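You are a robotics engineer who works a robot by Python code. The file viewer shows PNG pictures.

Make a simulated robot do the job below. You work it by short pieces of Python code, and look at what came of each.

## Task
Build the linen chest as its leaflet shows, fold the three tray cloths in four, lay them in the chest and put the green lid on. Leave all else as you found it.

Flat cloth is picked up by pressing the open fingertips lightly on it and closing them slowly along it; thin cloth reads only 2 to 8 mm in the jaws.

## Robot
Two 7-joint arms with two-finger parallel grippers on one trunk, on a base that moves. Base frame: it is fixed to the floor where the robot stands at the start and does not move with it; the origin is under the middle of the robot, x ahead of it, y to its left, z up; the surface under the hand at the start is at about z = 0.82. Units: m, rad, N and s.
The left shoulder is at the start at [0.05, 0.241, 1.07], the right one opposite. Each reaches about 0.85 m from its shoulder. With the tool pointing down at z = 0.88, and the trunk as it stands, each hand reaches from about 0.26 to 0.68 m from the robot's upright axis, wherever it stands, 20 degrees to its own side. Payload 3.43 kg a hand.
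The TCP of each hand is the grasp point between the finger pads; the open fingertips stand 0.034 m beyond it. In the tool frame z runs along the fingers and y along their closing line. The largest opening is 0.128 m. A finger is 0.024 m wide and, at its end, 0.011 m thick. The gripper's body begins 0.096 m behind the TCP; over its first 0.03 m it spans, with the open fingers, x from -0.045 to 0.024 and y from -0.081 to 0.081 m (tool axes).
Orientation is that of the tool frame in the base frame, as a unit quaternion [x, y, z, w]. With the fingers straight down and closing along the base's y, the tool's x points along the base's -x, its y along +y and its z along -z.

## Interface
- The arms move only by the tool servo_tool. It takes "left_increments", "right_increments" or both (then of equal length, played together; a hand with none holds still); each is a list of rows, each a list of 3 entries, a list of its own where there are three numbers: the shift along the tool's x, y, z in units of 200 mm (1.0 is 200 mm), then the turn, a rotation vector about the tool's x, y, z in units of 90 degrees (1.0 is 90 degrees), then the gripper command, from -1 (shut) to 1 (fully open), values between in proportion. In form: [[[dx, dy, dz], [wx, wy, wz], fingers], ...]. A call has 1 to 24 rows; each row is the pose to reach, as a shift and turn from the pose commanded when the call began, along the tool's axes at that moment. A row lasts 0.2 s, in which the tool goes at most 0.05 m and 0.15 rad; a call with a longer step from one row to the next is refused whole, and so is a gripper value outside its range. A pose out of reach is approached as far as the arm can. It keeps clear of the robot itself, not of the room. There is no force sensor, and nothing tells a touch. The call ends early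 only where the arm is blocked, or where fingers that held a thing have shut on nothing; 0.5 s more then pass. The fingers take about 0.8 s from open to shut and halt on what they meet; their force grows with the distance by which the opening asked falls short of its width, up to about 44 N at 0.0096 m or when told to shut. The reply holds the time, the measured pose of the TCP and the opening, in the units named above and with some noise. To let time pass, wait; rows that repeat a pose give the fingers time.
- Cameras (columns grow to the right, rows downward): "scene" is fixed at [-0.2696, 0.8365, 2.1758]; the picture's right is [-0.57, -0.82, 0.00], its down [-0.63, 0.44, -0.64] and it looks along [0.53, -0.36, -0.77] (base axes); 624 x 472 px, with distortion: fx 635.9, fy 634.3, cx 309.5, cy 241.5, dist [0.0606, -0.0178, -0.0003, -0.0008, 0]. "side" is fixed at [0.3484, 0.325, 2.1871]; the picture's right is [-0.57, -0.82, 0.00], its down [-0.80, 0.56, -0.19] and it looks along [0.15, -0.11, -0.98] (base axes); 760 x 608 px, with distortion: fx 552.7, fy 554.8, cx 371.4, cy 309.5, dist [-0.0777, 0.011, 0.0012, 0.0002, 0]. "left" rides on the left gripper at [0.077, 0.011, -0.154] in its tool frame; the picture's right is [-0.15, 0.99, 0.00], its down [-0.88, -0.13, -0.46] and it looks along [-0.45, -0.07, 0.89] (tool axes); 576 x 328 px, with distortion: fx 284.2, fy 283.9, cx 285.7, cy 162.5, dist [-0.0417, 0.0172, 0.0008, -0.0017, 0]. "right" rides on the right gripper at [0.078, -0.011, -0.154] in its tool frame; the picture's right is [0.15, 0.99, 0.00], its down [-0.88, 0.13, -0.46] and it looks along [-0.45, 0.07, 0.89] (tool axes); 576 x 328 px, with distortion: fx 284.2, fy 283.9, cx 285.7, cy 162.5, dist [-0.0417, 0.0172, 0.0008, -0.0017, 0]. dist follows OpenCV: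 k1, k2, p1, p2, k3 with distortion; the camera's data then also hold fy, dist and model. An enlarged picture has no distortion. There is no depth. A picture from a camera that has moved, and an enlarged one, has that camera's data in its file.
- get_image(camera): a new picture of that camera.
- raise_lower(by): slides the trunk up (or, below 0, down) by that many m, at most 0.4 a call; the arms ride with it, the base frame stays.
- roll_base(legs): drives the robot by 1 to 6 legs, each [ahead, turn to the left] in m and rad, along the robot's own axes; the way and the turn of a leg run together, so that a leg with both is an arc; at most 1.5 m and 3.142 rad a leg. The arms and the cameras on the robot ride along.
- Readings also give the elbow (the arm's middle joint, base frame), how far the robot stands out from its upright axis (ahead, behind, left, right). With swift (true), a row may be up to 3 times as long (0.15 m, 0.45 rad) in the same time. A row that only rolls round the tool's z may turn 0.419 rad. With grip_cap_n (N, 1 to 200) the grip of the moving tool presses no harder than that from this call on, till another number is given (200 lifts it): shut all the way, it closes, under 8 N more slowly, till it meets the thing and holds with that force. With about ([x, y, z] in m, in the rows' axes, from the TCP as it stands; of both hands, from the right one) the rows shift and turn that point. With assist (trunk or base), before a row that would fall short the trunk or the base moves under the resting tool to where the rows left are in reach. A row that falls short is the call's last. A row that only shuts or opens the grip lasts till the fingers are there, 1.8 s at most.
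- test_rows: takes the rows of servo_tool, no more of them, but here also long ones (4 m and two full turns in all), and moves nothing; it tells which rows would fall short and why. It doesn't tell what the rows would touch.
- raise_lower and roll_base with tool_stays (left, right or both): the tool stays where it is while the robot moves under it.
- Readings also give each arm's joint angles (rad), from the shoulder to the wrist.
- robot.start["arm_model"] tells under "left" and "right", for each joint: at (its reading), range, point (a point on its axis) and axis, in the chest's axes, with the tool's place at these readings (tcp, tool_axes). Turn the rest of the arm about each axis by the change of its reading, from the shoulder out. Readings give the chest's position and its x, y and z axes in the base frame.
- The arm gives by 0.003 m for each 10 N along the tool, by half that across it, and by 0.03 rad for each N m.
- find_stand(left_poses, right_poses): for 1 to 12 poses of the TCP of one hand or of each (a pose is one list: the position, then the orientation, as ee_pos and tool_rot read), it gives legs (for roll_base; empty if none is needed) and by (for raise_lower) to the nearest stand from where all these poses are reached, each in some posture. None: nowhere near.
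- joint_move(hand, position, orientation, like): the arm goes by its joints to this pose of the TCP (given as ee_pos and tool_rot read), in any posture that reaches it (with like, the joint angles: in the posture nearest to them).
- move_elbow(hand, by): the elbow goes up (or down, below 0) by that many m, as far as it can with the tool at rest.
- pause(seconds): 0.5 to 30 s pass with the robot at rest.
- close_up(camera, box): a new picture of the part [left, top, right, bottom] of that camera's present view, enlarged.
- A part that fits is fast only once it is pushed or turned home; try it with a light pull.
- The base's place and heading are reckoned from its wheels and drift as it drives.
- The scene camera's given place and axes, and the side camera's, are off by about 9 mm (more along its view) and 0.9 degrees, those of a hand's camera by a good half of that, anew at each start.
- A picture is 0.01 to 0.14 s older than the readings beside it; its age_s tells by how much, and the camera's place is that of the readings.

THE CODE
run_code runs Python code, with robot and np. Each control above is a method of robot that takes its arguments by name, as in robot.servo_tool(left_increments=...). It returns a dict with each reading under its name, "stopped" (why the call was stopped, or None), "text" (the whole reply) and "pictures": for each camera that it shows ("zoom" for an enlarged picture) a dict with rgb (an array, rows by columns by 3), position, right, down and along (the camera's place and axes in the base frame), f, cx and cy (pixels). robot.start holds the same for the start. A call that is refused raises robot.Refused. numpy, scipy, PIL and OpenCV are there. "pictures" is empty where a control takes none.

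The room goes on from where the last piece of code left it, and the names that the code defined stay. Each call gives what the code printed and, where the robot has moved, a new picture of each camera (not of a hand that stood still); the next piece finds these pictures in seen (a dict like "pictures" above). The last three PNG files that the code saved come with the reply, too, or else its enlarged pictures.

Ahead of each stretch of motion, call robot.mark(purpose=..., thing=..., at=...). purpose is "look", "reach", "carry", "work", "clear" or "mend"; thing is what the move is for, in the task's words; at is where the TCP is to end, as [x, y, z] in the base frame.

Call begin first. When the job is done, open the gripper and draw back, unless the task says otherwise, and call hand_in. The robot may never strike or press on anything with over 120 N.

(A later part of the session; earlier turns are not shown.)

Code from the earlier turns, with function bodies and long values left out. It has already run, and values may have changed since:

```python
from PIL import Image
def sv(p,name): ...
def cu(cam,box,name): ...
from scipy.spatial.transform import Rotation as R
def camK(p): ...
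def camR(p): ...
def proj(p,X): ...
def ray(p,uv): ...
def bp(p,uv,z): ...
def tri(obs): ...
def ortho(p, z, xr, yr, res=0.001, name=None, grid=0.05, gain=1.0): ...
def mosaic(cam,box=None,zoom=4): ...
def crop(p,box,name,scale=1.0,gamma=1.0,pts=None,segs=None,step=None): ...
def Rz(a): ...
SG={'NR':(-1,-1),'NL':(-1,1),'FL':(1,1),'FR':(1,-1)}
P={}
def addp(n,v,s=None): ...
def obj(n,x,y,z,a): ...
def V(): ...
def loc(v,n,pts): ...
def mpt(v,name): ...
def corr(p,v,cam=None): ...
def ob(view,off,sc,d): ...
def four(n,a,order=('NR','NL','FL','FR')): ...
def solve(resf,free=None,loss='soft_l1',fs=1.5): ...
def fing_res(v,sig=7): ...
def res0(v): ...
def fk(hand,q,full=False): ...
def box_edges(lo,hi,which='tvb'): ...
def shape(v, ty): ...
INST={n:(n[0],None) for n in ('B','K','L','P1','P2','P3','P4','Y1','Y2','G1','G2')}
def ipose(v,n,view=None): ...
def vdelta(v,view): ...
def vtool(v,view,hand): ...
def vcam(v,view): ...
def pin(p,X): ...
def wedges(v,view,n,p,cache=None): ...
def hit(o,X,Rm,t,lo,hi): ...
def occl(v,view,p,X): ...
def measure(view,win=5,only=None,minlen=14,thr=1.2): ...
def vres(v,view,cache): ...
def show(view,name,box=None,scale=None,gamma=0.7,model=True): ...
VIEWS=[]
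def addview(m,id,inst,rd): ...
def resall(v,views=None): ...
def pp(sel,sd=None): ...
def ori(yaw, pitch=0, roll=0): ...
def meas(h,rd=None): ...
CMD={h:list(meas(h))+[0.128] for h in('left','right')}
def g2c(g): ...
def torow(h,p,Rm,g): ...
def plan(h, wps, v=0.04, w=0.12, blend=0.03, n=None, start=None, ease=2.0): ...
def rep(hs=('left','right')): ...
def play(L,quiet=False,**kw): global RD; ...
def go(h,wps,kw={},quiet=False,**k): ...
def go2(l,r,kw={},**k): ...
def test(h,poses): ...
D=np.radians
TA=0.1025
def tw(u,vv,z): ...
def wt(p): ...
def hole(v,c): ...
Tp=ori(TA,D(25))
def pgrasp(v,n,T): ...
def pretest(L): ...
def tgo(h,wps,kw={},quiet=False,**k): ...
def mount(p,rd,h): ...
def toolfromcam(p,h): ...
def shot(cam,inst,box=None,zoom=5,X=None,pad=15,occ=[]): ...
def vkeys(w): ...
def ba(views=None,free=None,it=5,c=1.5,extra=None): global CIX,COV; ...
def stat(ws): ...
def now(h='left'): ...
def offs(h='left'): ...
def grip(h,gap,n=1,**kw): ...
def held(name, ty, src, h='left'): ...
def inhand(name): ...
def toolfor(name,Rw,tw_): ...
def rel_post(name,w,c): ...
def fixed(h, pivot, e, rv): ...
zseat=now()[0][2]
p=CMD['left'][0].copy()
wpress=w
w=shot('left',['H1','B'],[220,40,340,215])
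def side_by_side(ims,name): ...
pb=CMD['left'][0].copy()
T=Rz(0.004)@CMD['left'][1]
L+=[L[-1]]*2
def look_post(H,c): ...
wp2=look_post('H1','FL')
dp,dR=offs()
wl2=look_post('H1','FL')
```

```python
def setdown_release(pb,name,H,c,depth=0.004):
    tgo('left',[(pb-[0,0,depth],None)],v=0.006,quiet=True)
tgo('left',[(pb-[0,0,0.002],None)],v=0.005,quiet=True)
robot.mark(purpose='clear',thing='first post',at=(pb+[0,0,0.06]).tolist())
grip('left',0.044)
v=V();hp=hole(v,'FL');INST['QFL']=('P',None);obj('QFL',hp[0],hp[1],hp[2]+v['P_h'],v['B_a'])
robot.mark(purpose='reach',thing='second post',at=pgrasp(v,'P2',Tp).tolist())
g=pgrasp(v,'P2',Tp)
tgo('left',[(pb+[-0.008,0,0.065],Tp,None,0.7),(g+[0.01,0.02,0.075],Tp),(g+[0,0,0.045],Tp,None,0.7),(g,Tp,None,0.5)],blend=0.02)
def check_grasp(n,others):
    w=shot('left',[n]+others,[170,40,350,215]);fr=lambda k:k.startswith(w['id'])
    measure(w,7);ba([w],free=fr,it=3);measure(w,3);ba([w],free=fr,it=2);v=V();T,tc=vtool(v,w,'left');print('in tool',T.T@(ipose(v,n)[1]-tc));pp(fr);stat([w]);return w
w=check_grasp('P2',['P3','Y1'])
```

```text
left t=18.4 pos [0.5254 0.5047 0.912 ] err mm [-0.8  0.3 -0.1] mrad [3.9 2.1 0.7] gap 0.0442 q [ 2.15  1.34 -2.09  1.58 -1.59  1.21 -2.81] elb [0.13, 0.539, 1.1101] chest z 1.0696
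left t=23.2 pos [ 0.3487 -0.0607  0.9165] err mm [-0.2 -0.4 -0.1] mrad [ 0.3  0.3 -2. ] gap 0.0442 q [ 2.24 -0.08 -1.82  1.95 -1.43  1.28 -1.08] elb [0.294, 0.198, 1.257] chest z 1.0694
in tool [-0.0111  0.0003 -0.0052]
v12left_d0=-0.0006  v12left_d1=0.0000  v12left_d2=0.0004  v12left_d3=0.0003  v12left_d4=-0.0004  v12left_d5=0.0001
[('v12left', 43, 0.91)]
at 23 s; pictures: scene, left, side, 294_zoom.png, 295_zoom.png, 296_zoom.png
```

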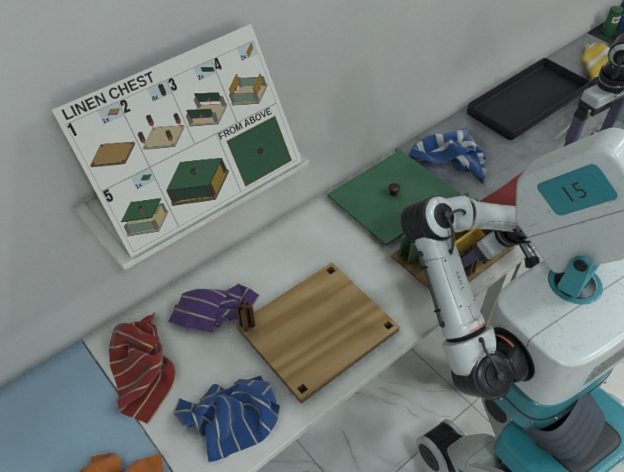

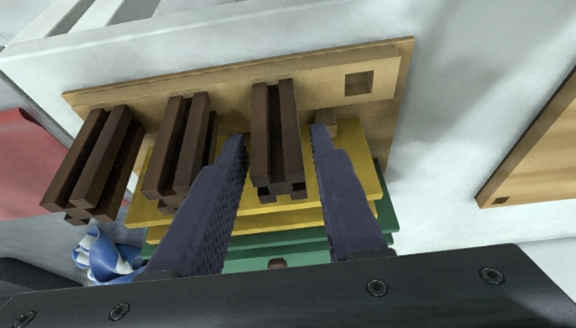

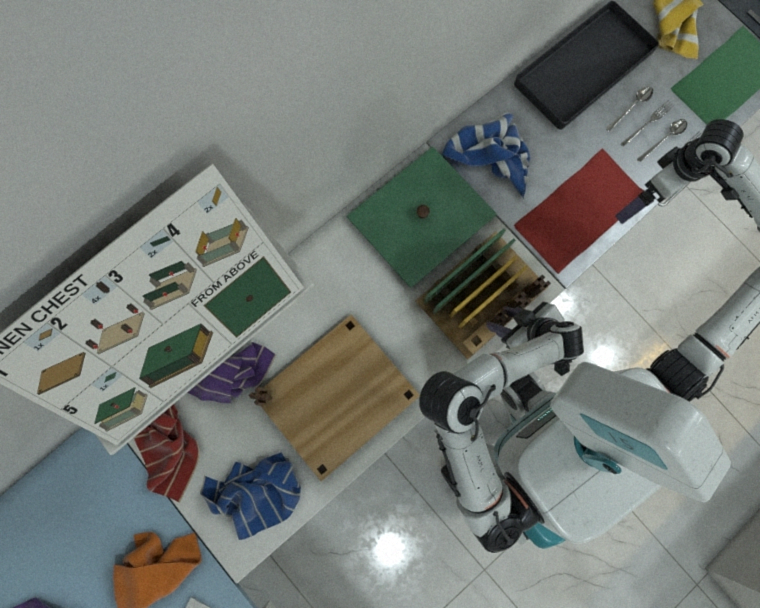

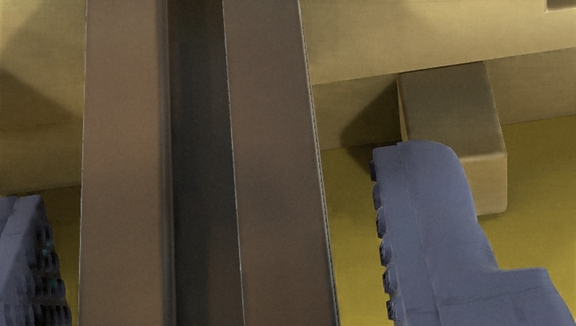

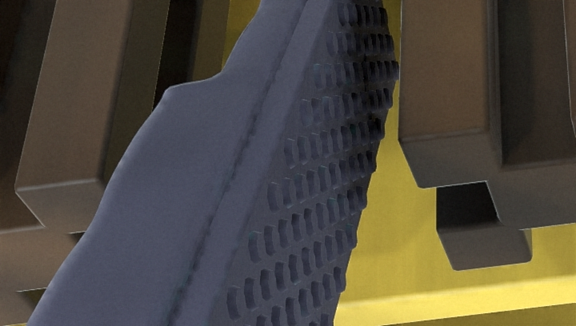

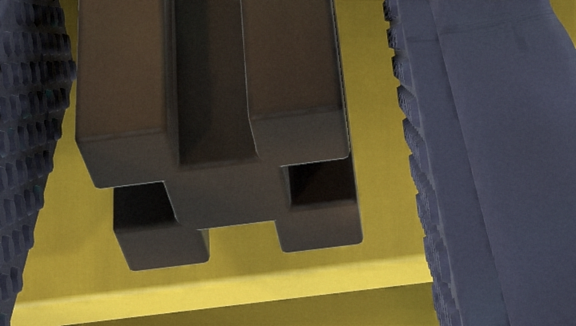

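```python
VIEWS=[x for x in VIEWS if int(x['id'][1:].rstrip('leftrighsdcn')) not in (7,8,9,10,11)]
print([x['id'] for x in VIEWS])
def dummy(): Image.new('RGB',(8,8)).save('d.png')
def newinst(new,old,sig=0.002,siga=0.01):
    INST[new]=INST[old]
    for s in('_x','_y','_z','_a'): addp(new+s,P[old+s][0],siga if s=='_a' else(sig if s!='_z' else 0.0002))
def board_moved():
    newinst('Bt','B');v=V();w=shot('side',['Bt'],X=[mpt(v,'B.'+c) for c in SG],zoom=4,pad=5);VIEWS.remove(w);fr=lambda k:k in('Bt_x','Bt_y','Bt_a')
    measure(w,8);ba([w],free=fr,it=3);measure(w,3);ba([w],free=fr,it=2);print('board moved by',[round((P['Bt'+s][0]-P['B'+s][0])*1e3,2) for s in('_x','_y','_a')],len(w['meas']))
board_moved()
def carry_post(n,H,c,via,what):
    grip('left',0.0,quiet=True);held(H,'Pp',n);v=V()
    hp=hole(v,c);p,T=toolfor(H,Rz(v['B_a']),hp+[0,0,v['P_h']+0.0117+0.012])
    robot.mark(purpose='carry',thing=what,at=(p-[0,0,0.024]).tolist())
    z=CMD['left'][0][2]+0.045
    tgo('left',[(CMD['left'][0]+[0,0,0.04],None,None,0.6)]+[(tw(a,b,z),None) for a,b in via]+[(p+[0,-0.004,0.02],T),(p,T,None,0.5)],blend=0.02)
    w=shot('left',[H,'B'],[150,0,450,230]);ws=shot('scene',[H,'B'],X=[hp,hp+[0,0,.12]],zoom=6,pad=20)
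    fr=lambda k:k.startswith(w['id']) or k[:len(H)+1]==H+'_'
    measure(w,8);ba([w],free=fr,it=3);measure(w,3);measure(ws,4);ba(it=3);stat([w,ws]);pp(fr)
    print(rel_post(H,w,c));side_by_side([show(w,None,[400,250,900,1100],0.9),show(ws,None,None,1.1)],'z0.png');return w
w=carry_post('P2','H2','FR',[(0.36,0.04)],'second post')
```

```text
['v0left', 'v0right', 'v0side', 'v0scene', 'v1left', 'v2right', 'v3side', 'v4left', 'v5left', 'v6scene', 'v12left']
Traceback (most recent call last):
  File "code27", line 11, in <module>
    board_moved()
    ~~~~~~~~~~~^^
  File "code27", line 9, in board_moved
    newinst('Bt','B');v=V();w=shot('side',['Bt'],X=[mpt(v,'B.'+c) for c in SG],zoom=4,pad=5);VIEWS.remove(w);fr=lambda k:k in('Bt_x','Bt_y','Bt_a')
                                                                                             ~~~~~~~~~~~~^^^
ValueError: The truth value of an array with more than one element is ambiguous. Use a.any() or a.all()
at 23 s; pictures: 299_zoom.png, 300_zoom.png
```

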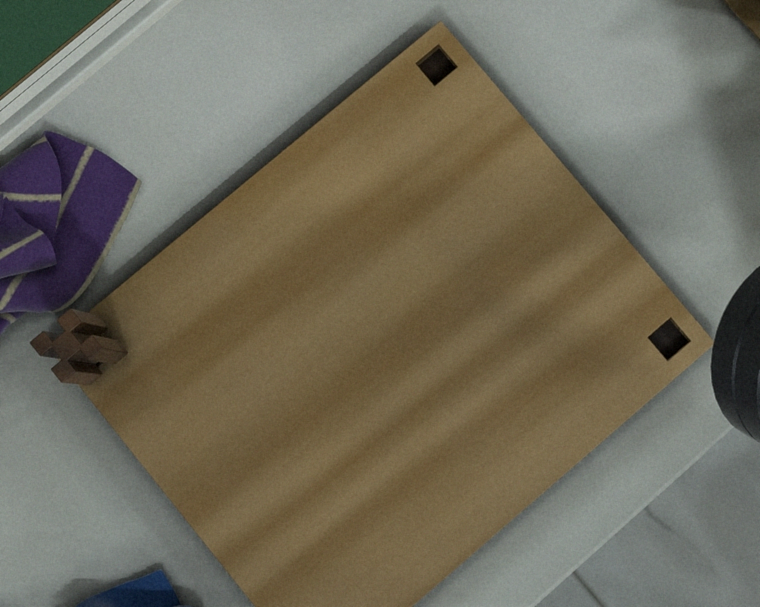

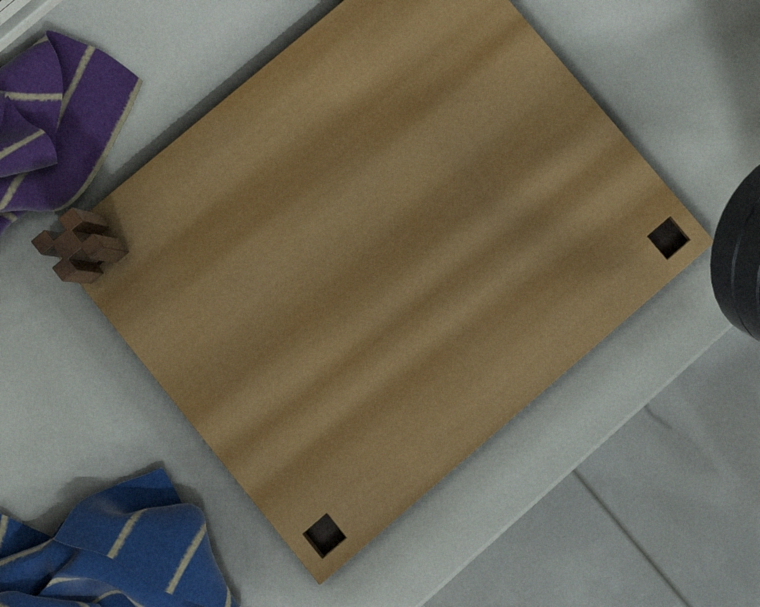

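```python
VIEWS.pop()
def drop(w):
    VIEWS[:]=[x for x in VIEWS if x is not w];return w
def board_moved():
    newinst('Bt','B');v=V();w=drop(shot('side',['Bt'],X=[mpt(v,'B.'+c) for c in SG],zoom=4,pad=5));fr=lambda k:k in('Bt_x','Bt_y','Bt_a')
    measure(w,8);ba([w],free=fr,it=3);measure(w,3);ba([w],free=fr,it=2);d=[round(float(P['Bt'+s][0]-P['B'+s][0])*1e3,2) for s in('_x','_y','_a')];print('board moved by',d,len(w['meas']));return d
d=board_moved();assert max(map(abs,d[:2]))<0.5
def carry_post(n,H,c,via,what):
    grip('left',0.0,quiet=True);held(H,'Pp',n);v=V()
    hp=hole(v,c);p,T=toolfor(H,Rz(v['B_a']),hp+[0,0,v['P_h']+0.0117+0.012])
    robot.mark(purpose='carry',thing=what,at=(p-[0,0,0.024]).tolist())
    z=CMD['left'][0][2]+0.045
    tgo('left',[(CMD['left'][0]+[0,0,0.04],None,None,0.6)]+[(tw(a,b,z),None) for a,b in via]+[(p+[0,-0.004,0.02],T),(p,T,None,0.5)],blend=0.02)
    w=shot('left',[H,'B'],[150,0,450,230]);ws=shot('scene',[H,'B'],X=[hp,hp+[0,0,.12]],zoom=6,pad=20)
    fr=lambda k:k.startswith(w['id']) or k[:len(H)+1]==H+'_'
    measure(w,8);ba([w],free=fr,it=3);measure(w,3);measure(ws,4);ba(it=3);stat([w,ws]);pp(fr)
    print(rel_post(H,w,c));side_by_side([show(w,None,[400,250,900,1100],0.9),show(ws,None,None,1.1)],'z0.png');return w
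w=carry_post('P2','H2','FR',[(0.36,0.04)],'second post')
```

```text
board moved by [-0.39, 0.1, 2.47] 17
left t=27.6 pos [0.5515 0.2348 0.9377] err mm [0.2 0.  0. ] mrad [-2.9 -0.4  1. ] gap 0.0292 q [ 2.14  0.78 -2.05  1.8  -1.58  1.2  -2.06] elb [0.251, 0.447, 1.187] chest z 1.0698
[('v15left', 34, 0.57), ('v16scene', 4, 0.36)]
H2_x=0.0075  H2_y=-0.0001  H2_z=0.0099  H2_a=0.0011  H2_rx=0.0018  H2_ry=0.0035  v15left_d0=0.0001  v15left_d1=-0.0003  v15left_d2=0.0001  v15left_d3=0.0002  v15left_d4=-0.0002  v15left_d5=-0.0008
(array([ 0.0003, -0.0009,  0.0124]), array([-0.0003,  0.0028,  0.0019]))
at 28 s; pictures: scene, left, side, z0.png
```

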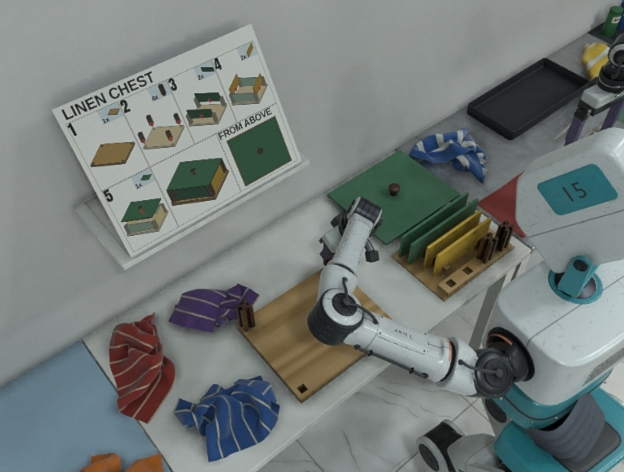

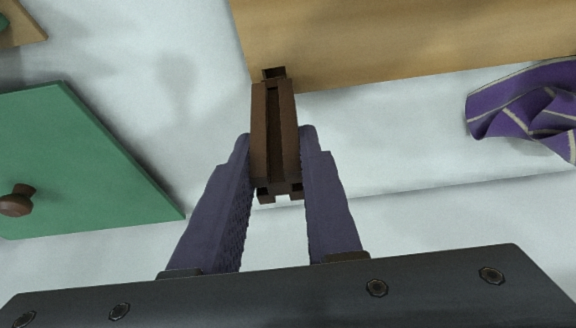

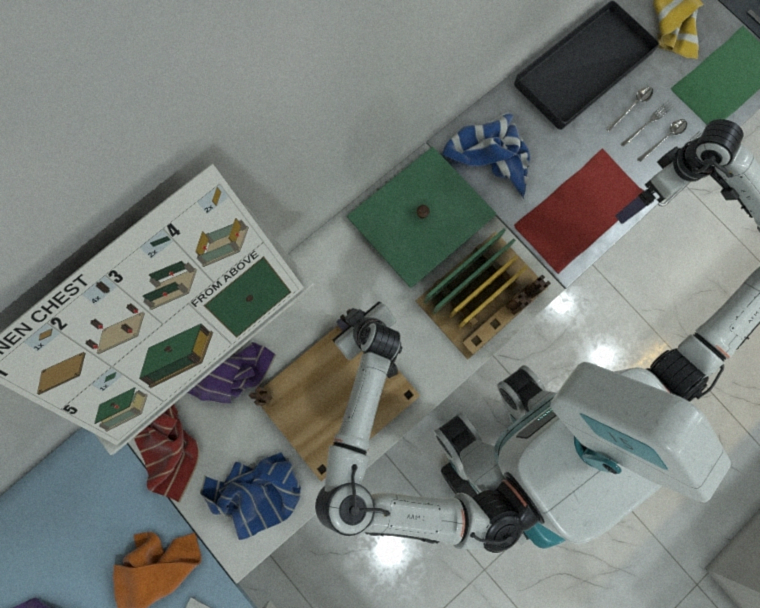

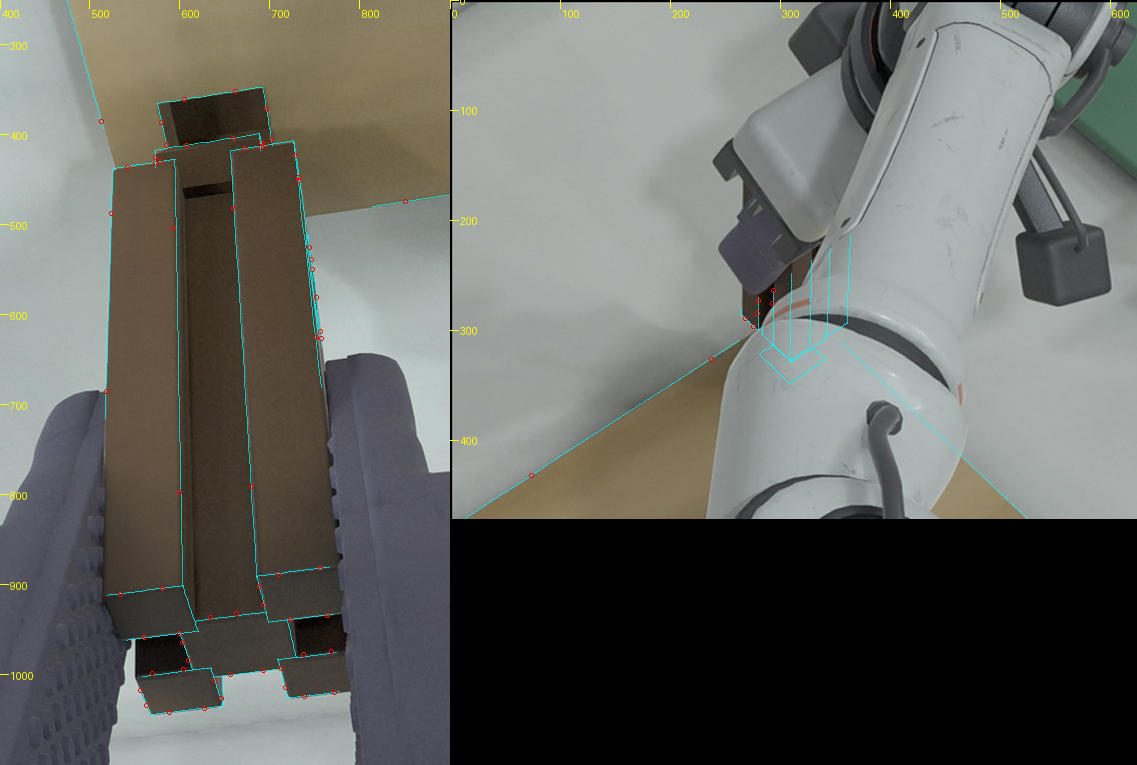

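```python
VIEWS.pop();drop(w)
def insert_post(H,c,w,what,press=0.008):
    e,rv=rel_post(H,w,c);v=V();tip=hole(v,c)+e
    p,T=fixed('left',tip,[e[0],e[1],0],rv*[1,1,0.5])
    ps=p-[0,0,e[2]+v['P_ph']+0.0004]
    ok=tgo('left',[(p-[0,0,e[2]-0.004],T),(ps+[0,0,0.001],T,None,0.6)],v=0.008,blend=0.002)
    dp,dR=offs()
    if not ok or dp[2]>0.002: print('not in',dp);return None
    robot.mark(purpose='work',thing=what,at=ps.tolist())
    L=plan('left',[(ps+press*np.array([0,0,-1])+press*0.15*np.array([T[0,2],T[1,2],0])/0.42,T)],v=0.005);play({'left':L+[L[-1]]})
    return ps
ps=insert_post('H2','FR',w,'second post')
wa=drop(look_post('H2','FR'));zs=now()[0][2]
tgo('left',[([ps[0],ps[1],zs+0.0022],None)],v=0.006)
wb=drop(look_post('H2','FR'))
side_by_side([crop(x,[130,150,450,450],None,2,0.6) for x in(wa,wb)],'z0.png')
```

```text
left t=29.0 pos [0.5509 0.2357 0.9144] err mm [ 0.2  0.  -0. ] mrad [-3.2  2.4  2. ] gap 0.0292 q [ 2.1   0.79 -2.07  1.82 -1.64  1.16 -2.03] elb [0.254, 0.449, 1.178] chest z 1.0698
left t=30.1 pos [0.5508 0.2354 0.914 ] err mm [-1.1 -0.4  8.6] mrad [-1.2  0.5  2.4] gap 0.0292 q [ 2.09  0.79 -2.07  1.82 -1.64  1.16 -2.03] elb [0.255, 0.449, 1.177] chest z 1.0699
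(array([ 0.0003, -0.0004, -0.0115]), array([-0.0006,  0.0017, -0.002 ]))
left t=31.2 pos [0.5509 0.2356 0.9158] err mm [ 0.2 -0.1 -0.3] mrad [-1.2  2.5  2.4] gap 0.0292 q [ 2.1   0.79 -2.06  1.82 -1.63  1.17 -2.03] elb [0.254, 0.449, 1.177] chest z 1.0696
(array([ 0.    , -0.0003, -0.01  ]), array([-0.0023,  0.0038, -0.0007]))
at 31 s; pictures: scene, left, side, z0.png
```

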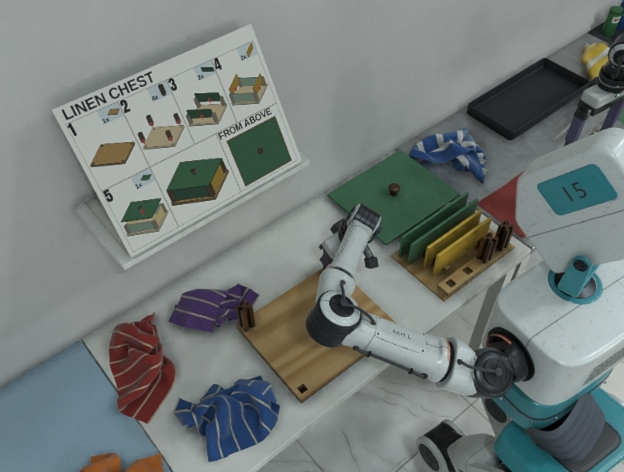

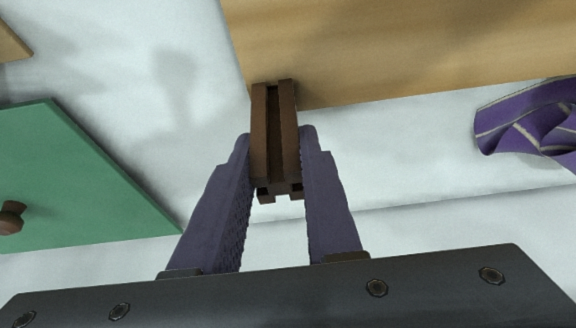

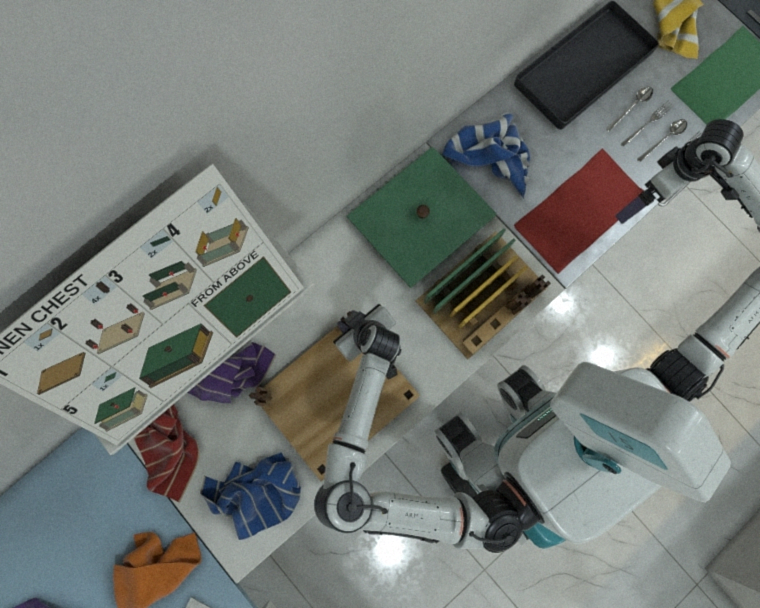

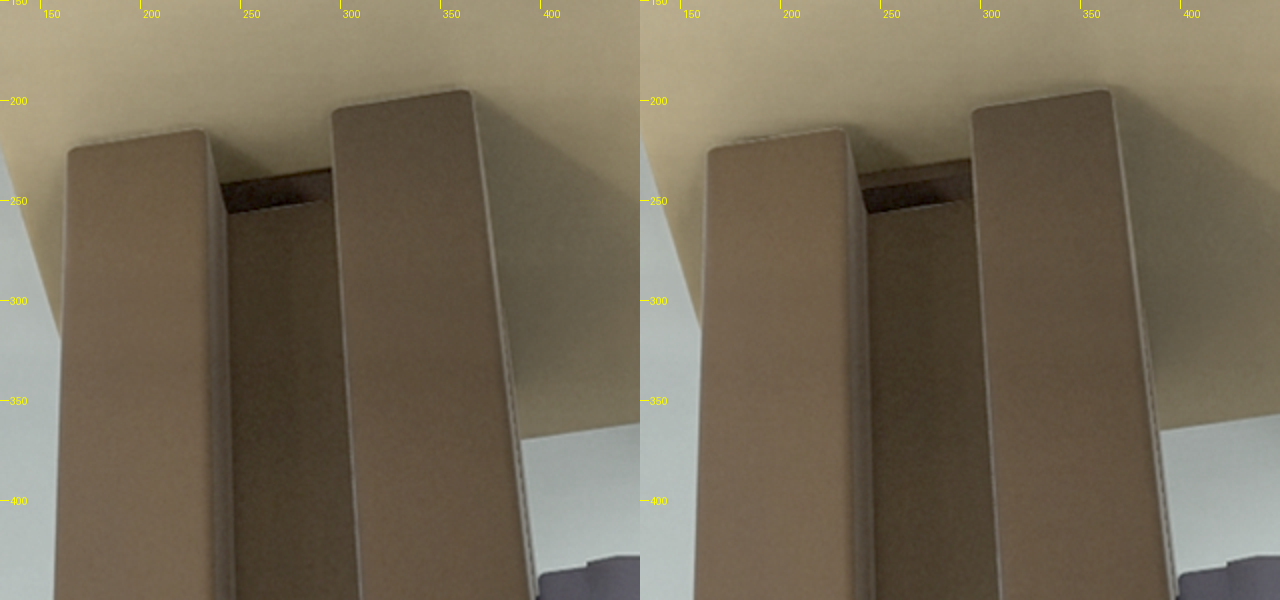

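```python
def leave_post(ps,c,what):
    robot.mark(purpose='clear',thing=what,at=(ps+[0,0,0.06]).tolist())
    grip('left',0.044,quiet=True)
    v=V();hp=hole(v,c);INST['Q'+c]=('P',None);obj('Q'+c,hp[0],hp[1],hp[2]+v['P_h'],v['B_a'])
tgo('left',[([ps[0],ps[1],zs-0.002],None)],v=0.005,quiet=True)
leave_post(ps,'FR','second post')
v=V();g=pgrasp(v,'P3',Tp)
robot.mark(purpose='reach',thing='third post',at=g.tolist())
tgo('left',[(ps+[-0.008,0,0.065],Tp,None,0.7),(g+[0.01,0.02,0.07],Tp),(g+[0,0,0.04],Tp,None,0.7),(g,Tp,None,0.5)],blend=0.02)
w=check_grasp('P3',['P4','Y1']);board_moved();dummy()
for pit in (20,15,10,5):
    T=ori(TA,D(pit));n,c='P4','NR'
    g=pgrasp(v,n,T);hh=hole(v,c)+[0,0,0.085-0.024]-0.016*T[:,2]
    print(pit,test('left',[(g+[0,0,.07],T),(g,T),(g+[0,0,.045],T),(hh+[0,0,.045],T),(hh,T)]))
```

```text
left t=37.0 pos [ 0.3551 -0.1246  0.9163] err mm [-0.4 -0.6 -0.2] mrad [-2.8 -3.8  3.4] gap 0.0442 q [ 2.05 -0.23 -1.7   1.7  -1.54  1.47 -1.12] elb [0.315, 0.151, 1.203] chest z 1.0694
in tool [-0.0115  0.0006 -0.0053]
v19left_d0=-0.0006  v19left_d1=-0.0002  v19left_d2=-0.0001  v19left_d3=0.0002  v19left_d4=-0.0019  v19left_d5=0.0002
[('v19left', 43, 0.66)]
board moved by [-0.51, 0.05, 1.83] 15
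20 left hand would fall short: row 1, 2, 3, 5 (row 1: the arm would meet the robot's body; short by 0.068 m and 0.052 rad; the last pose is in reach with the trunk moved by -0.05 m; with assist the robot looks for a place from which the rows are in reach)
15 left hand would fall short: row 1, 2, 3 (row 1: the arm would meet the robot's body; short by 0.058 m and 0.105 rad; another posture of the arm reaches the last pose; with assist the robot looks for a place from which the rows are in reach)
10 left hand would fall short: row 1, 2, 3 (row 1: the arm would meet the robot's body; short by 0.055 m and 0.157 rad; another posture of the arm reaches the last pose; with assist the robot looks for a place from which the rows are in reach)
5 left hand would fall short: row 1, 2, 3 (row 1: the arm would meet the robot's body; short by 0.048 m and 0.175 rad; another posture of the arm reaches the last pose; with assist the robot looks for a place from which the rows are in reach)
at 37 s; pictures: scene, left, side, d.png
```

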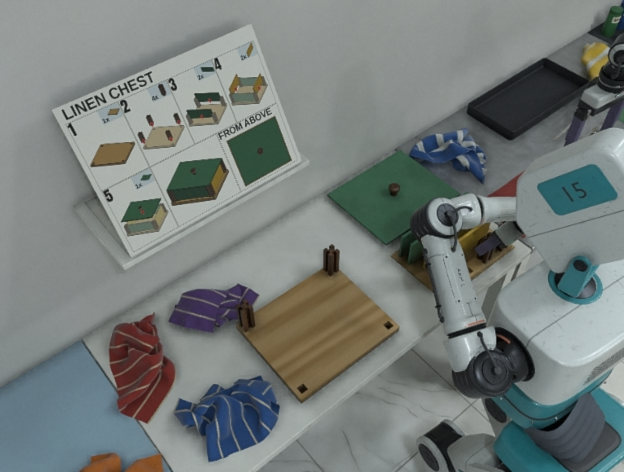

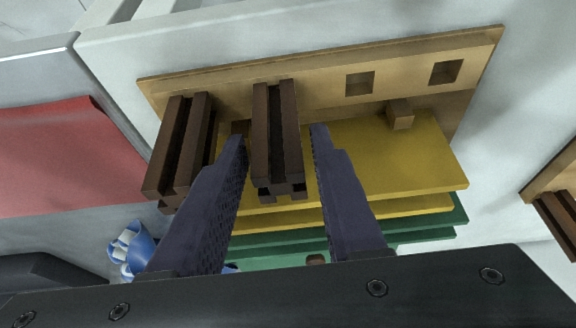

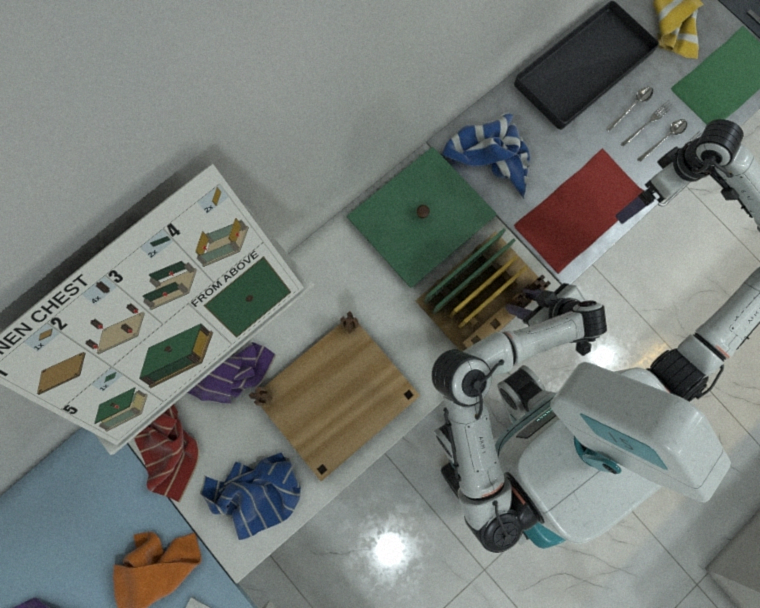

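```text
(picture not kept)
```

```python
def carry_post(n,H,c,via,what,dyaw=0):
    grip('left',0.0,quiet=True);held(H,'Pp',n);v=V()
    hp=hole(v,c);p,T=toolfor(H,Rz(v['B_a']+dyaw),hp+[0,0,v['P_h']+0.0117+0.012])
    robot.mark(purpose='carry',thing=what,at=(p-[0,0,0.024]).tolist())
    z=CMD['left'][0][2]+0.045
    tgo('left',[(CMD['left'][0]+[0,0,0.04],None,None,0.6)]+[(tw(a,b,z),Tv) for a,b,Tv in via]+[(p+[0,-0.004,0.02],T),(p,T,None,0.5)],blend=0.02)
    w=drop(shot('left',[H,'B'],[150,0,450,230]));ws=drop(shot('scene',[H,'B'],X=[hp,hp+[0,0,.12]],zoom=6,pad=20))
    fr=lambda k:k.startswith(w['id']) or k[:len(H)+1]==H+'_'
    measure(w,8);ba([w],free=fr,it=3);measure(w,3);ba([w],free=fr,it=3);measure(ws,4);stat([w,ws]);pp(fr)
    print(rel_post(H,w,c));side_by_side([show(w,None,[400,250,900,1100],0.9),show(ws,None,None,1.1)],'z0.png');return w
w=carry_post('P3','H3','NL',[(0.36,0.03,None),(0.40,0.2,None)],'third post')
```

```text
left t=42.4 pos [0.3079 0.4845 0.9373] err mm [-0.2  0.2 -0.3] mrad [0.3 5.1 0.2] gap 0.0292 q [ 2.2   2.02 -1.68  2.27 -1.63  1.69 -2.81] elb [-0.044, 0.529, 0.998] chest z 1.0695
[('v21left', 36, 0.87), ('v22scene', 6, 1.05)]
H3_x=0.0087  H3_y=-0.0003  H3_z=0.0098  H3_a=-0.0029  H3_rx=0.0038  H3_ry=0.0086  v21left_d0=0.0010  v21left_d1=0.0001  v21left_d2=0.0000  v21left_d3=-0.0006  v21left_d4=-0.0007  v21left_d5=0.0004
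(array([ 0.0011, -0.    ,  0.012 ]), array([ 0.0031,  0.0115, -0.0012]))
at 42 s; pictures: scene, left, side, z0.png
```

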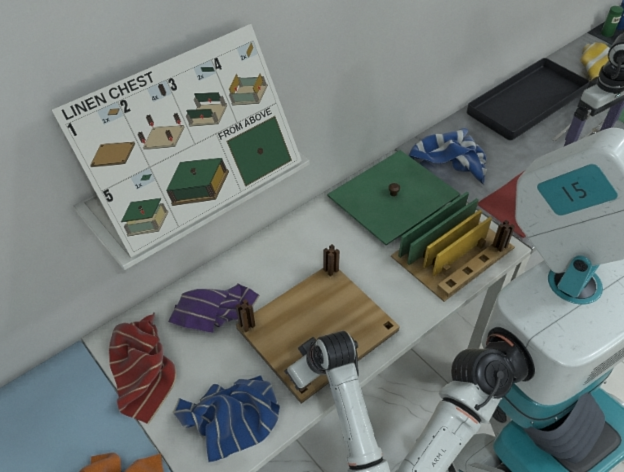

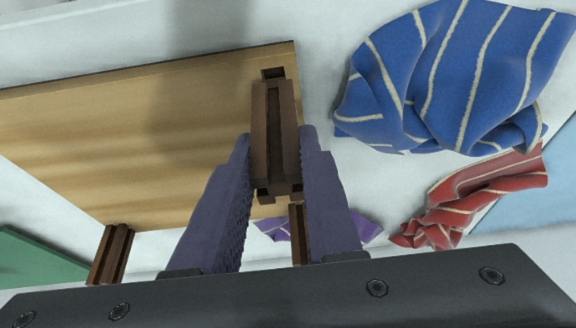

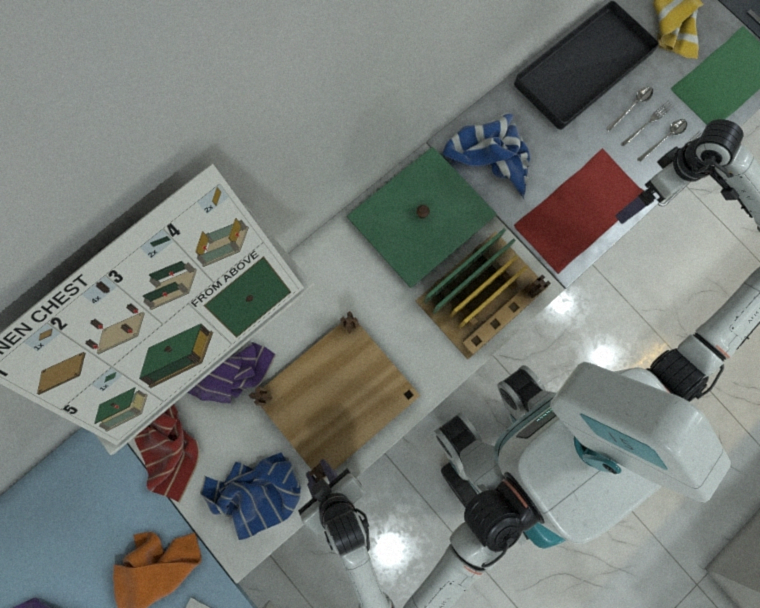

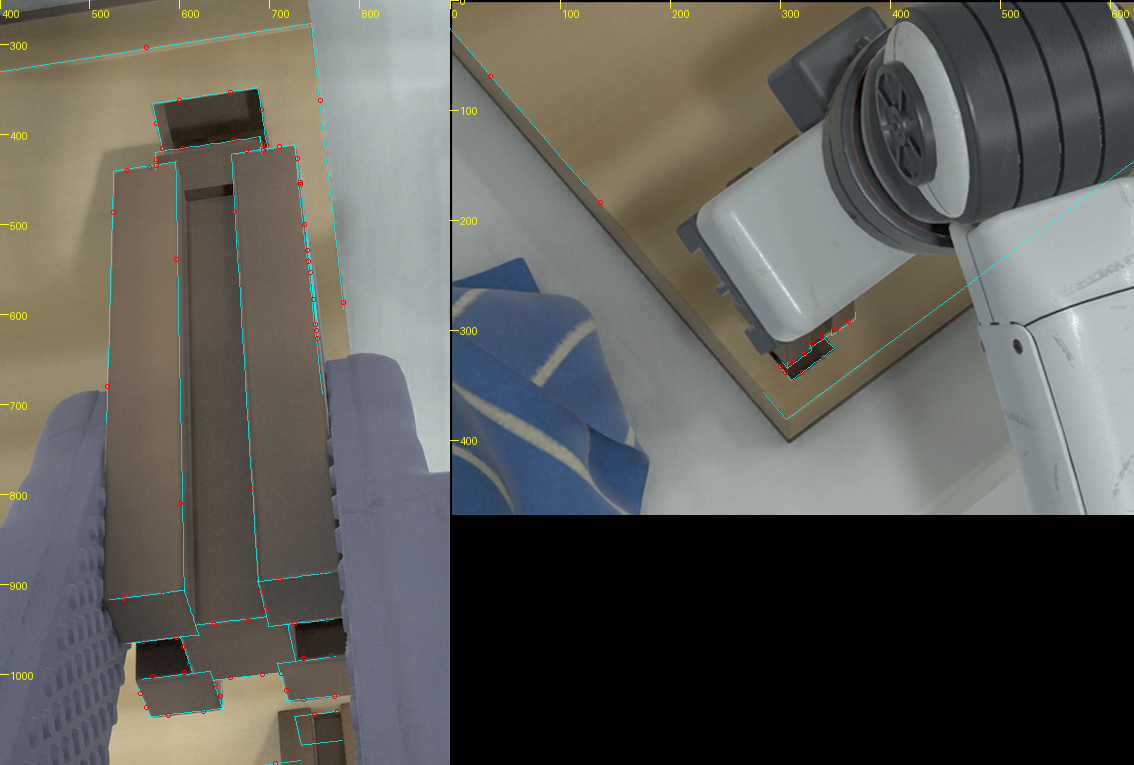

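```python
ps=insert_post('H3','NL',w,'third post',press=0.006)
wa=drop(look_post('H3','NL'));show(wa,'z0.png',[100,100,500,500],1.5)
v=V()
for pit in (20,15):
    T=ori(TA-D(90),D(pit));T2=ori(TA,D(pit));n,c='P4','NR'
    g=pgrasp(v,n,T);hh=hole(v,c)+[0,0,0.085-0.024]-0.016*T2[:,2]
    print(pit,test('left',[(ps+[0,0,.06],Tp),(tw(0.40,0.15,0.98),T2),(g+[0,0,.06],T),(g,T),(g+[0,0,.045],T),(hh+[0,0,.045],T2),(hh,T2)]))
```

```text
left t=43.8 pos [0.3058 0.4839 0.9147] err mm [-0.2 -0.7 -0. ] mrad [ 1.8 -1.9  1.1] gap 0.0292 q [ 2.17  2.09 -1.72  2.3  -1.68  1.61 -2.84] elb [-0.06, 0.521, 0.991] chest z 1.0695
left t=44.8 pos [0.3059 0.484  0.9138] err mm [-1.  -0.6  6.1] mrad [1.7 0.1 1.1] gap 0.0292 q [ 2.19  2.09 -1.74  2.3  -1.69  1.62 -2.84] elb [-0.059, 0.52, 0.988] chest z 1.0704
(array([-0.0002, -0.0007, -0.0113]), array([ 0.0016, -0.0046, -0.0049]))
20 left hand would fall short: row 7 (row 7: joint 4 at its end (1 is at the shoulder); short by 0.023 m and 0.0 rad; the last pose is in reach with the trunk moved by -0.05 m; with assist the robot looks for a place from which the rows are in reach)
15 every row is in reach
at 45 s; pictures: scene, left, side, z0.png
```

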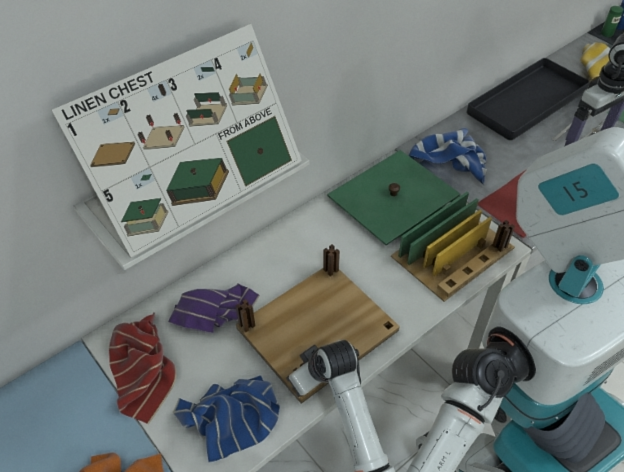

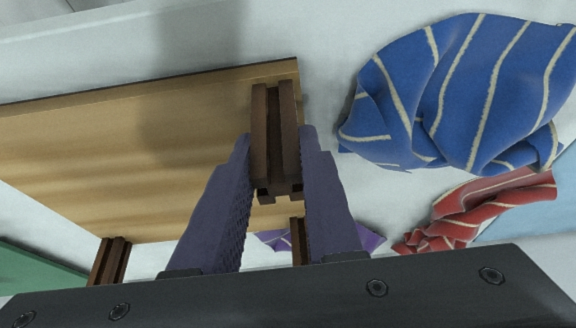

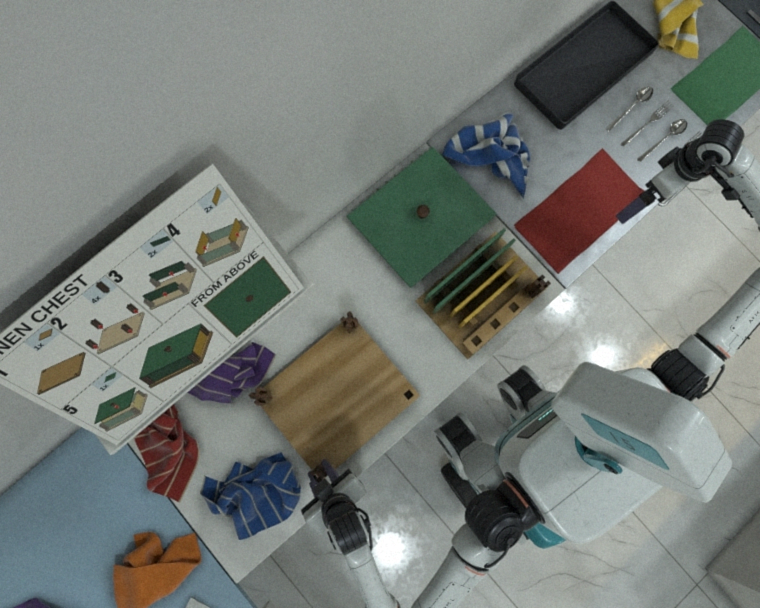

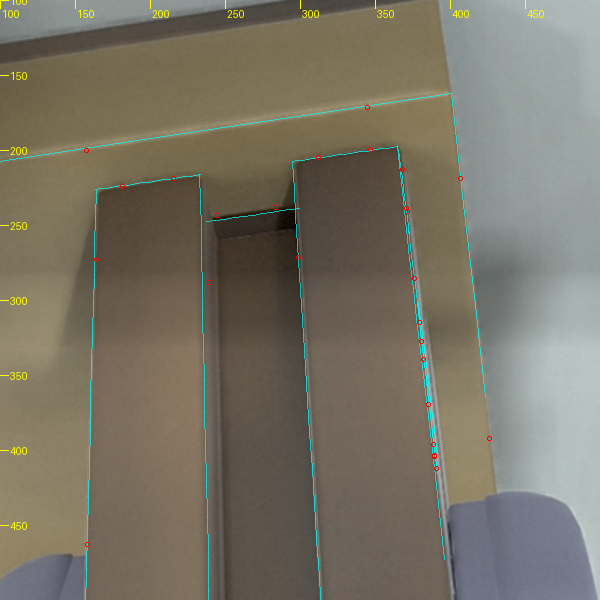

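```python
play({'left':[(ps+[0,0.0003,-0.001],CMD['left'][1],0.0)]},quiet=True)
leave_post(ps,'NL','third post')
v=V();T4=ori(TA-D(90),D(14));T2=ori(TA,D(14));g=pgrasp(v,'P4',T4)
robot.mark(purpose='reach',thing='fourth post',at=g.tolist())
tgo('left',[(ps+[-0.003,0,0.06],Tp,None,0.7),(tw(0.39,0.16,0.985),ori(TA-D(25),D(14))),(g+[0,0.015,0.07],T4),(g+[0,0,0.04],T4,None,0.7),(g,T4,None,0.5)],blend=0.02)
w=check_grasp('P4',['Y1','Y2','K']);board_moved();dummy()
```

```text
left t=51.9 pos [ 0.368  -0.1833  0.9176] err mm [-0.3 -0.2  0.1] mrad [-1.  -3.1  0.5] gap 0.0442 q [ 1.62 -0.17 -1.38  1.43 -1.58  1.52 -3.  ] elb [0.352, 0.169, 1.089] chest z 1.0703
in tool [-0.0054  0.0006 -0.0073]
v24left_d0=0.0006  v24left_d1=-0.0003  v24left_d2=-0.0000  v24left_d3=-0.0008  v24left_d4=-0.0009  v24left_d5=-0.0009
[('v24left', 33, 0.8)]
board moved by [0.08, -0.24, -3.43] 13
at 52 s; pictures: scene, left, side, d.png
```

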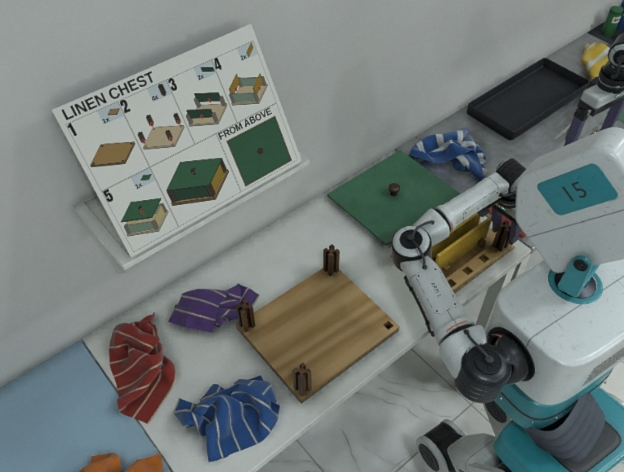

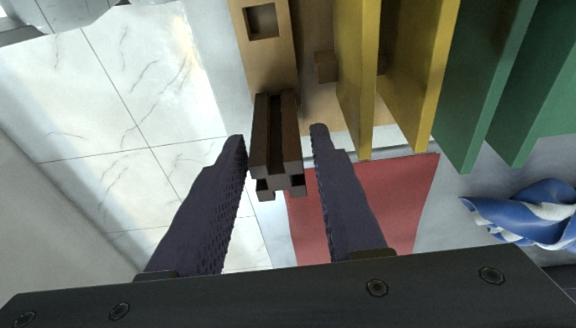

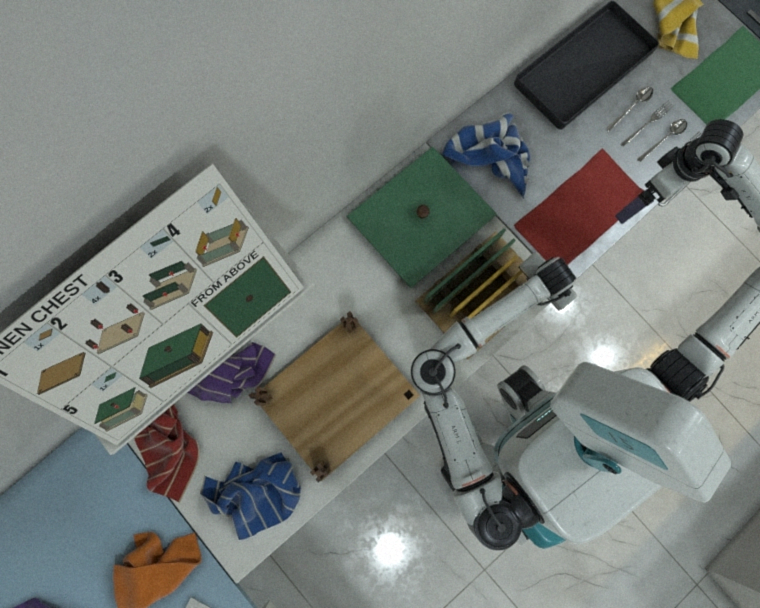

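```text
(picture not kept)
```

```python
NB=[0]
def retire(n):
    NB[0]+=1;m=f'{n}o{NB[0]}';INST[m]=INST[n]
    for s in('_x','_y','_z','_a'): P[m+s]=list(P[n+s])
    for w in VIEWS:
        w['inst']=[m if x==n else x for x in w['inst']];w['occ']=[m if x==n else x for x in w.get('occ',[])];w['meas']=[((m,)+tuple(x[1:])) if x[0]==n else x for x in w['meas']]
    return m
ba(it=2);pp(lambda k:k[:4]=='left' or k[:2]=='B_')
retire('B')
d=board_moved()
def adopt():
    for s in('_x','_y','_a'): P['B'+s]=[P['Bt'+s][0],0.001 if s!='_a' else 0.005,P['Bt'+s][0]]
    P['B_z']=[P['B_z'][0],0.0002,P['B_z'][0]]
adopt()
w=carry_post('P4','H4','NR',[(0.348,-0.12,ori(TA-D(72),D(14))),(0.355,0.05,ori(TA-D(25),D(14)))],'fourth post',dyaw=D(90))
```

```text
left_t0=0.0060  left_r0=0.0010  left_t1=-0.0029  left_r1=0.0062  left_t2=0.0054  left_r2=0.0009  B_x=0.4367  B_y=0.3610  B_z=0.8395  B_a=0.0888  B_lx=0.2600  B_ly=0.3099  B_hx=0.1100  B_hy=0.1350  B_w=0.0188  B_t=0.0150
board moved by [0.08, -0.14, -3.74] 12
left t=56.3 pos [0.3349 0.2158 0.939 ] err mm [-0.3  0.3 -0.1] mrad [-3.7  1.2 -3.2] gap 0.0294 q [ 1.76  1.04 -1.33  2.43 -1.45  1.74 -1.67] elb [0.219, 0.499, 1.106] chest z 1.0691
[('v27left', 32, 0.95), ('v28scene', 15, 1.02)]
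H4_x=0.0000  H4_y=-0.0037  H4_z=0.0085  H4_a=0.0022  H4_rx=0.0028  H4_ry=-0.0087  v27left_d0=-0.0002  v27left_d1=-0.0002  v27left_d2=0.0002  v27left_d3=0.0003  v27left_d4=-0.0004  v27left_d5=-0.0044
(array([-0.0007, -0.0005,  0.0121]), array([0.0079, 0.0002, 1.5651]))
at 56 s; pictures: scene, left, side, z0.png
```

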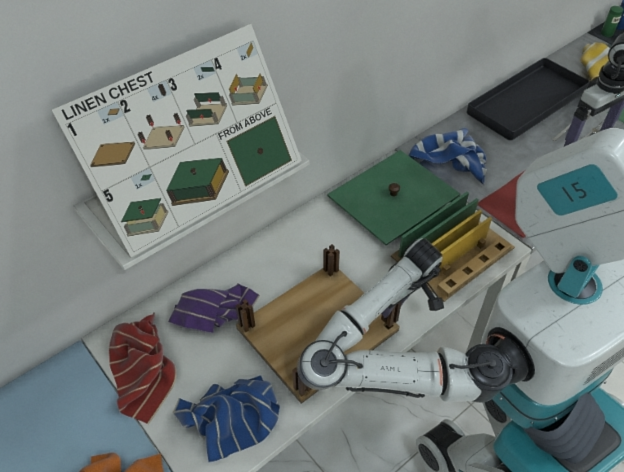

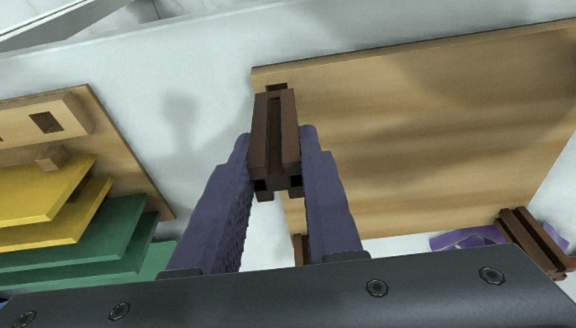

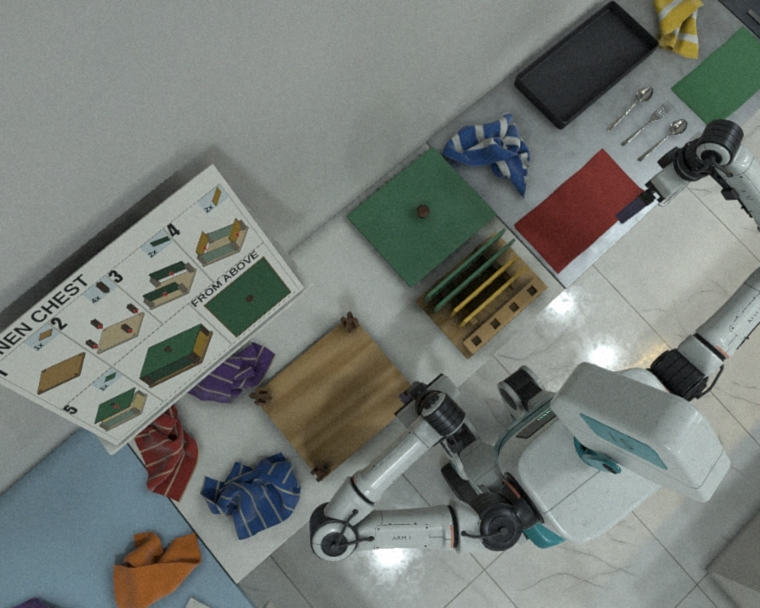

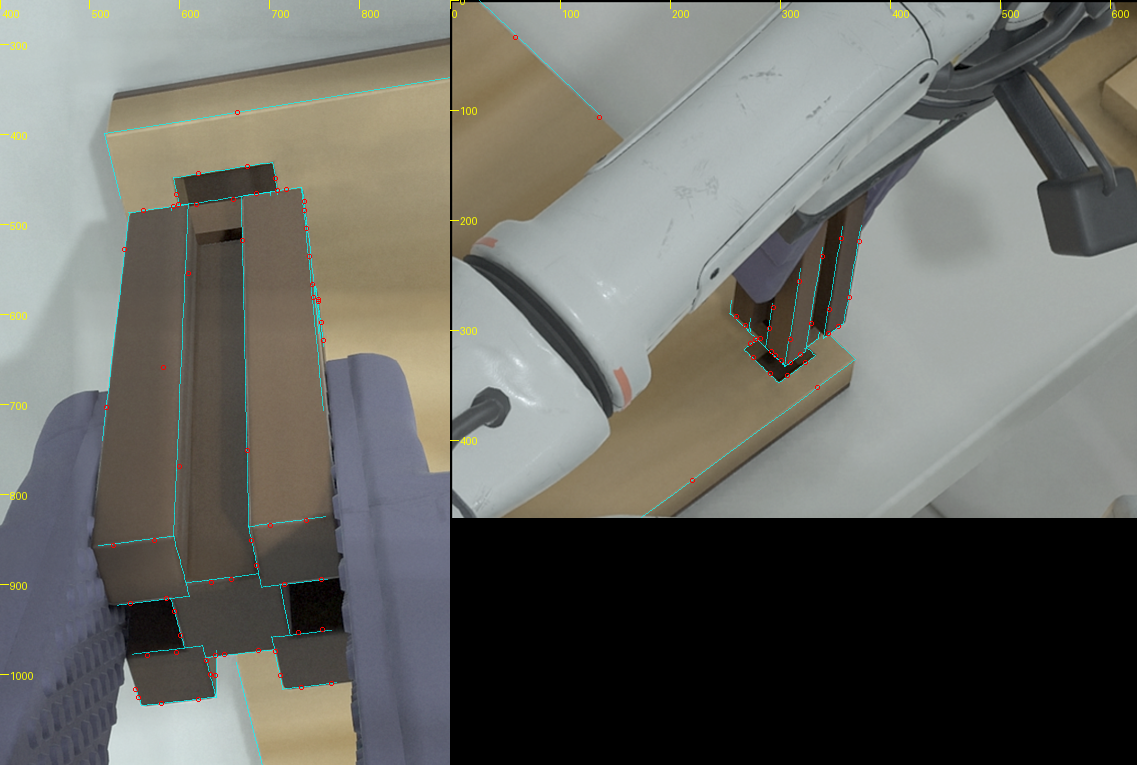

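```python
def rel_post(name,w,c):
    v=V();Rm,t=ipose(v,name,w);bot=t+Rm@[0,0,-v['P_h']-v['P_ph']];e=bot-hole(v,c)
    return e,min([R.from_matrix(Rm@Rz(v['B_a']+k*np.pi/2).T).as_rotvec() for k in range(4)],key=np.linalg.norm)
print(rel_post('H4',w,'NR'))
ps=insert_post('H4','NR',w,'fourth post',press=0.006)
wa=drop(look_post('H4','NR'));show(wa,'z0.png',[100,100,500,500],1.5)
```

```text
(array([-0.0007, -0.0005,  0.0121]), array([ 0.0049,  0.0052, -0.0057]))
left t=57.8 pos [0.3358 0.2159 0.9164] err mm [ 0.4 -0.5  0.4] mrad [2.2 6.3 2.1] gap 0.0294 q [ 1.7   1.05 -1.36  2.46 -1.53  1.7  -1.66] elb [0.218, 0.501, 1.095] chest z 1.0691
left t=58.6 pos [0.3357 0.2159 0.9154] err mm [-0.3 -0.5  6.4] mrad [2.4 2.1 2.1] gap 0.0292 q [ 1.69  1.06 -1.36  2.46 -1.54  1.7  -1.66] elb [0.218, 0.501, 1.094] chest z 1.0694
(array([ 0.0002, -0.0006, -0.0121]), array([0.0023, 0.0038, 0.0024]))
at 59 s; pictures: scene, left, side, z0.png
```

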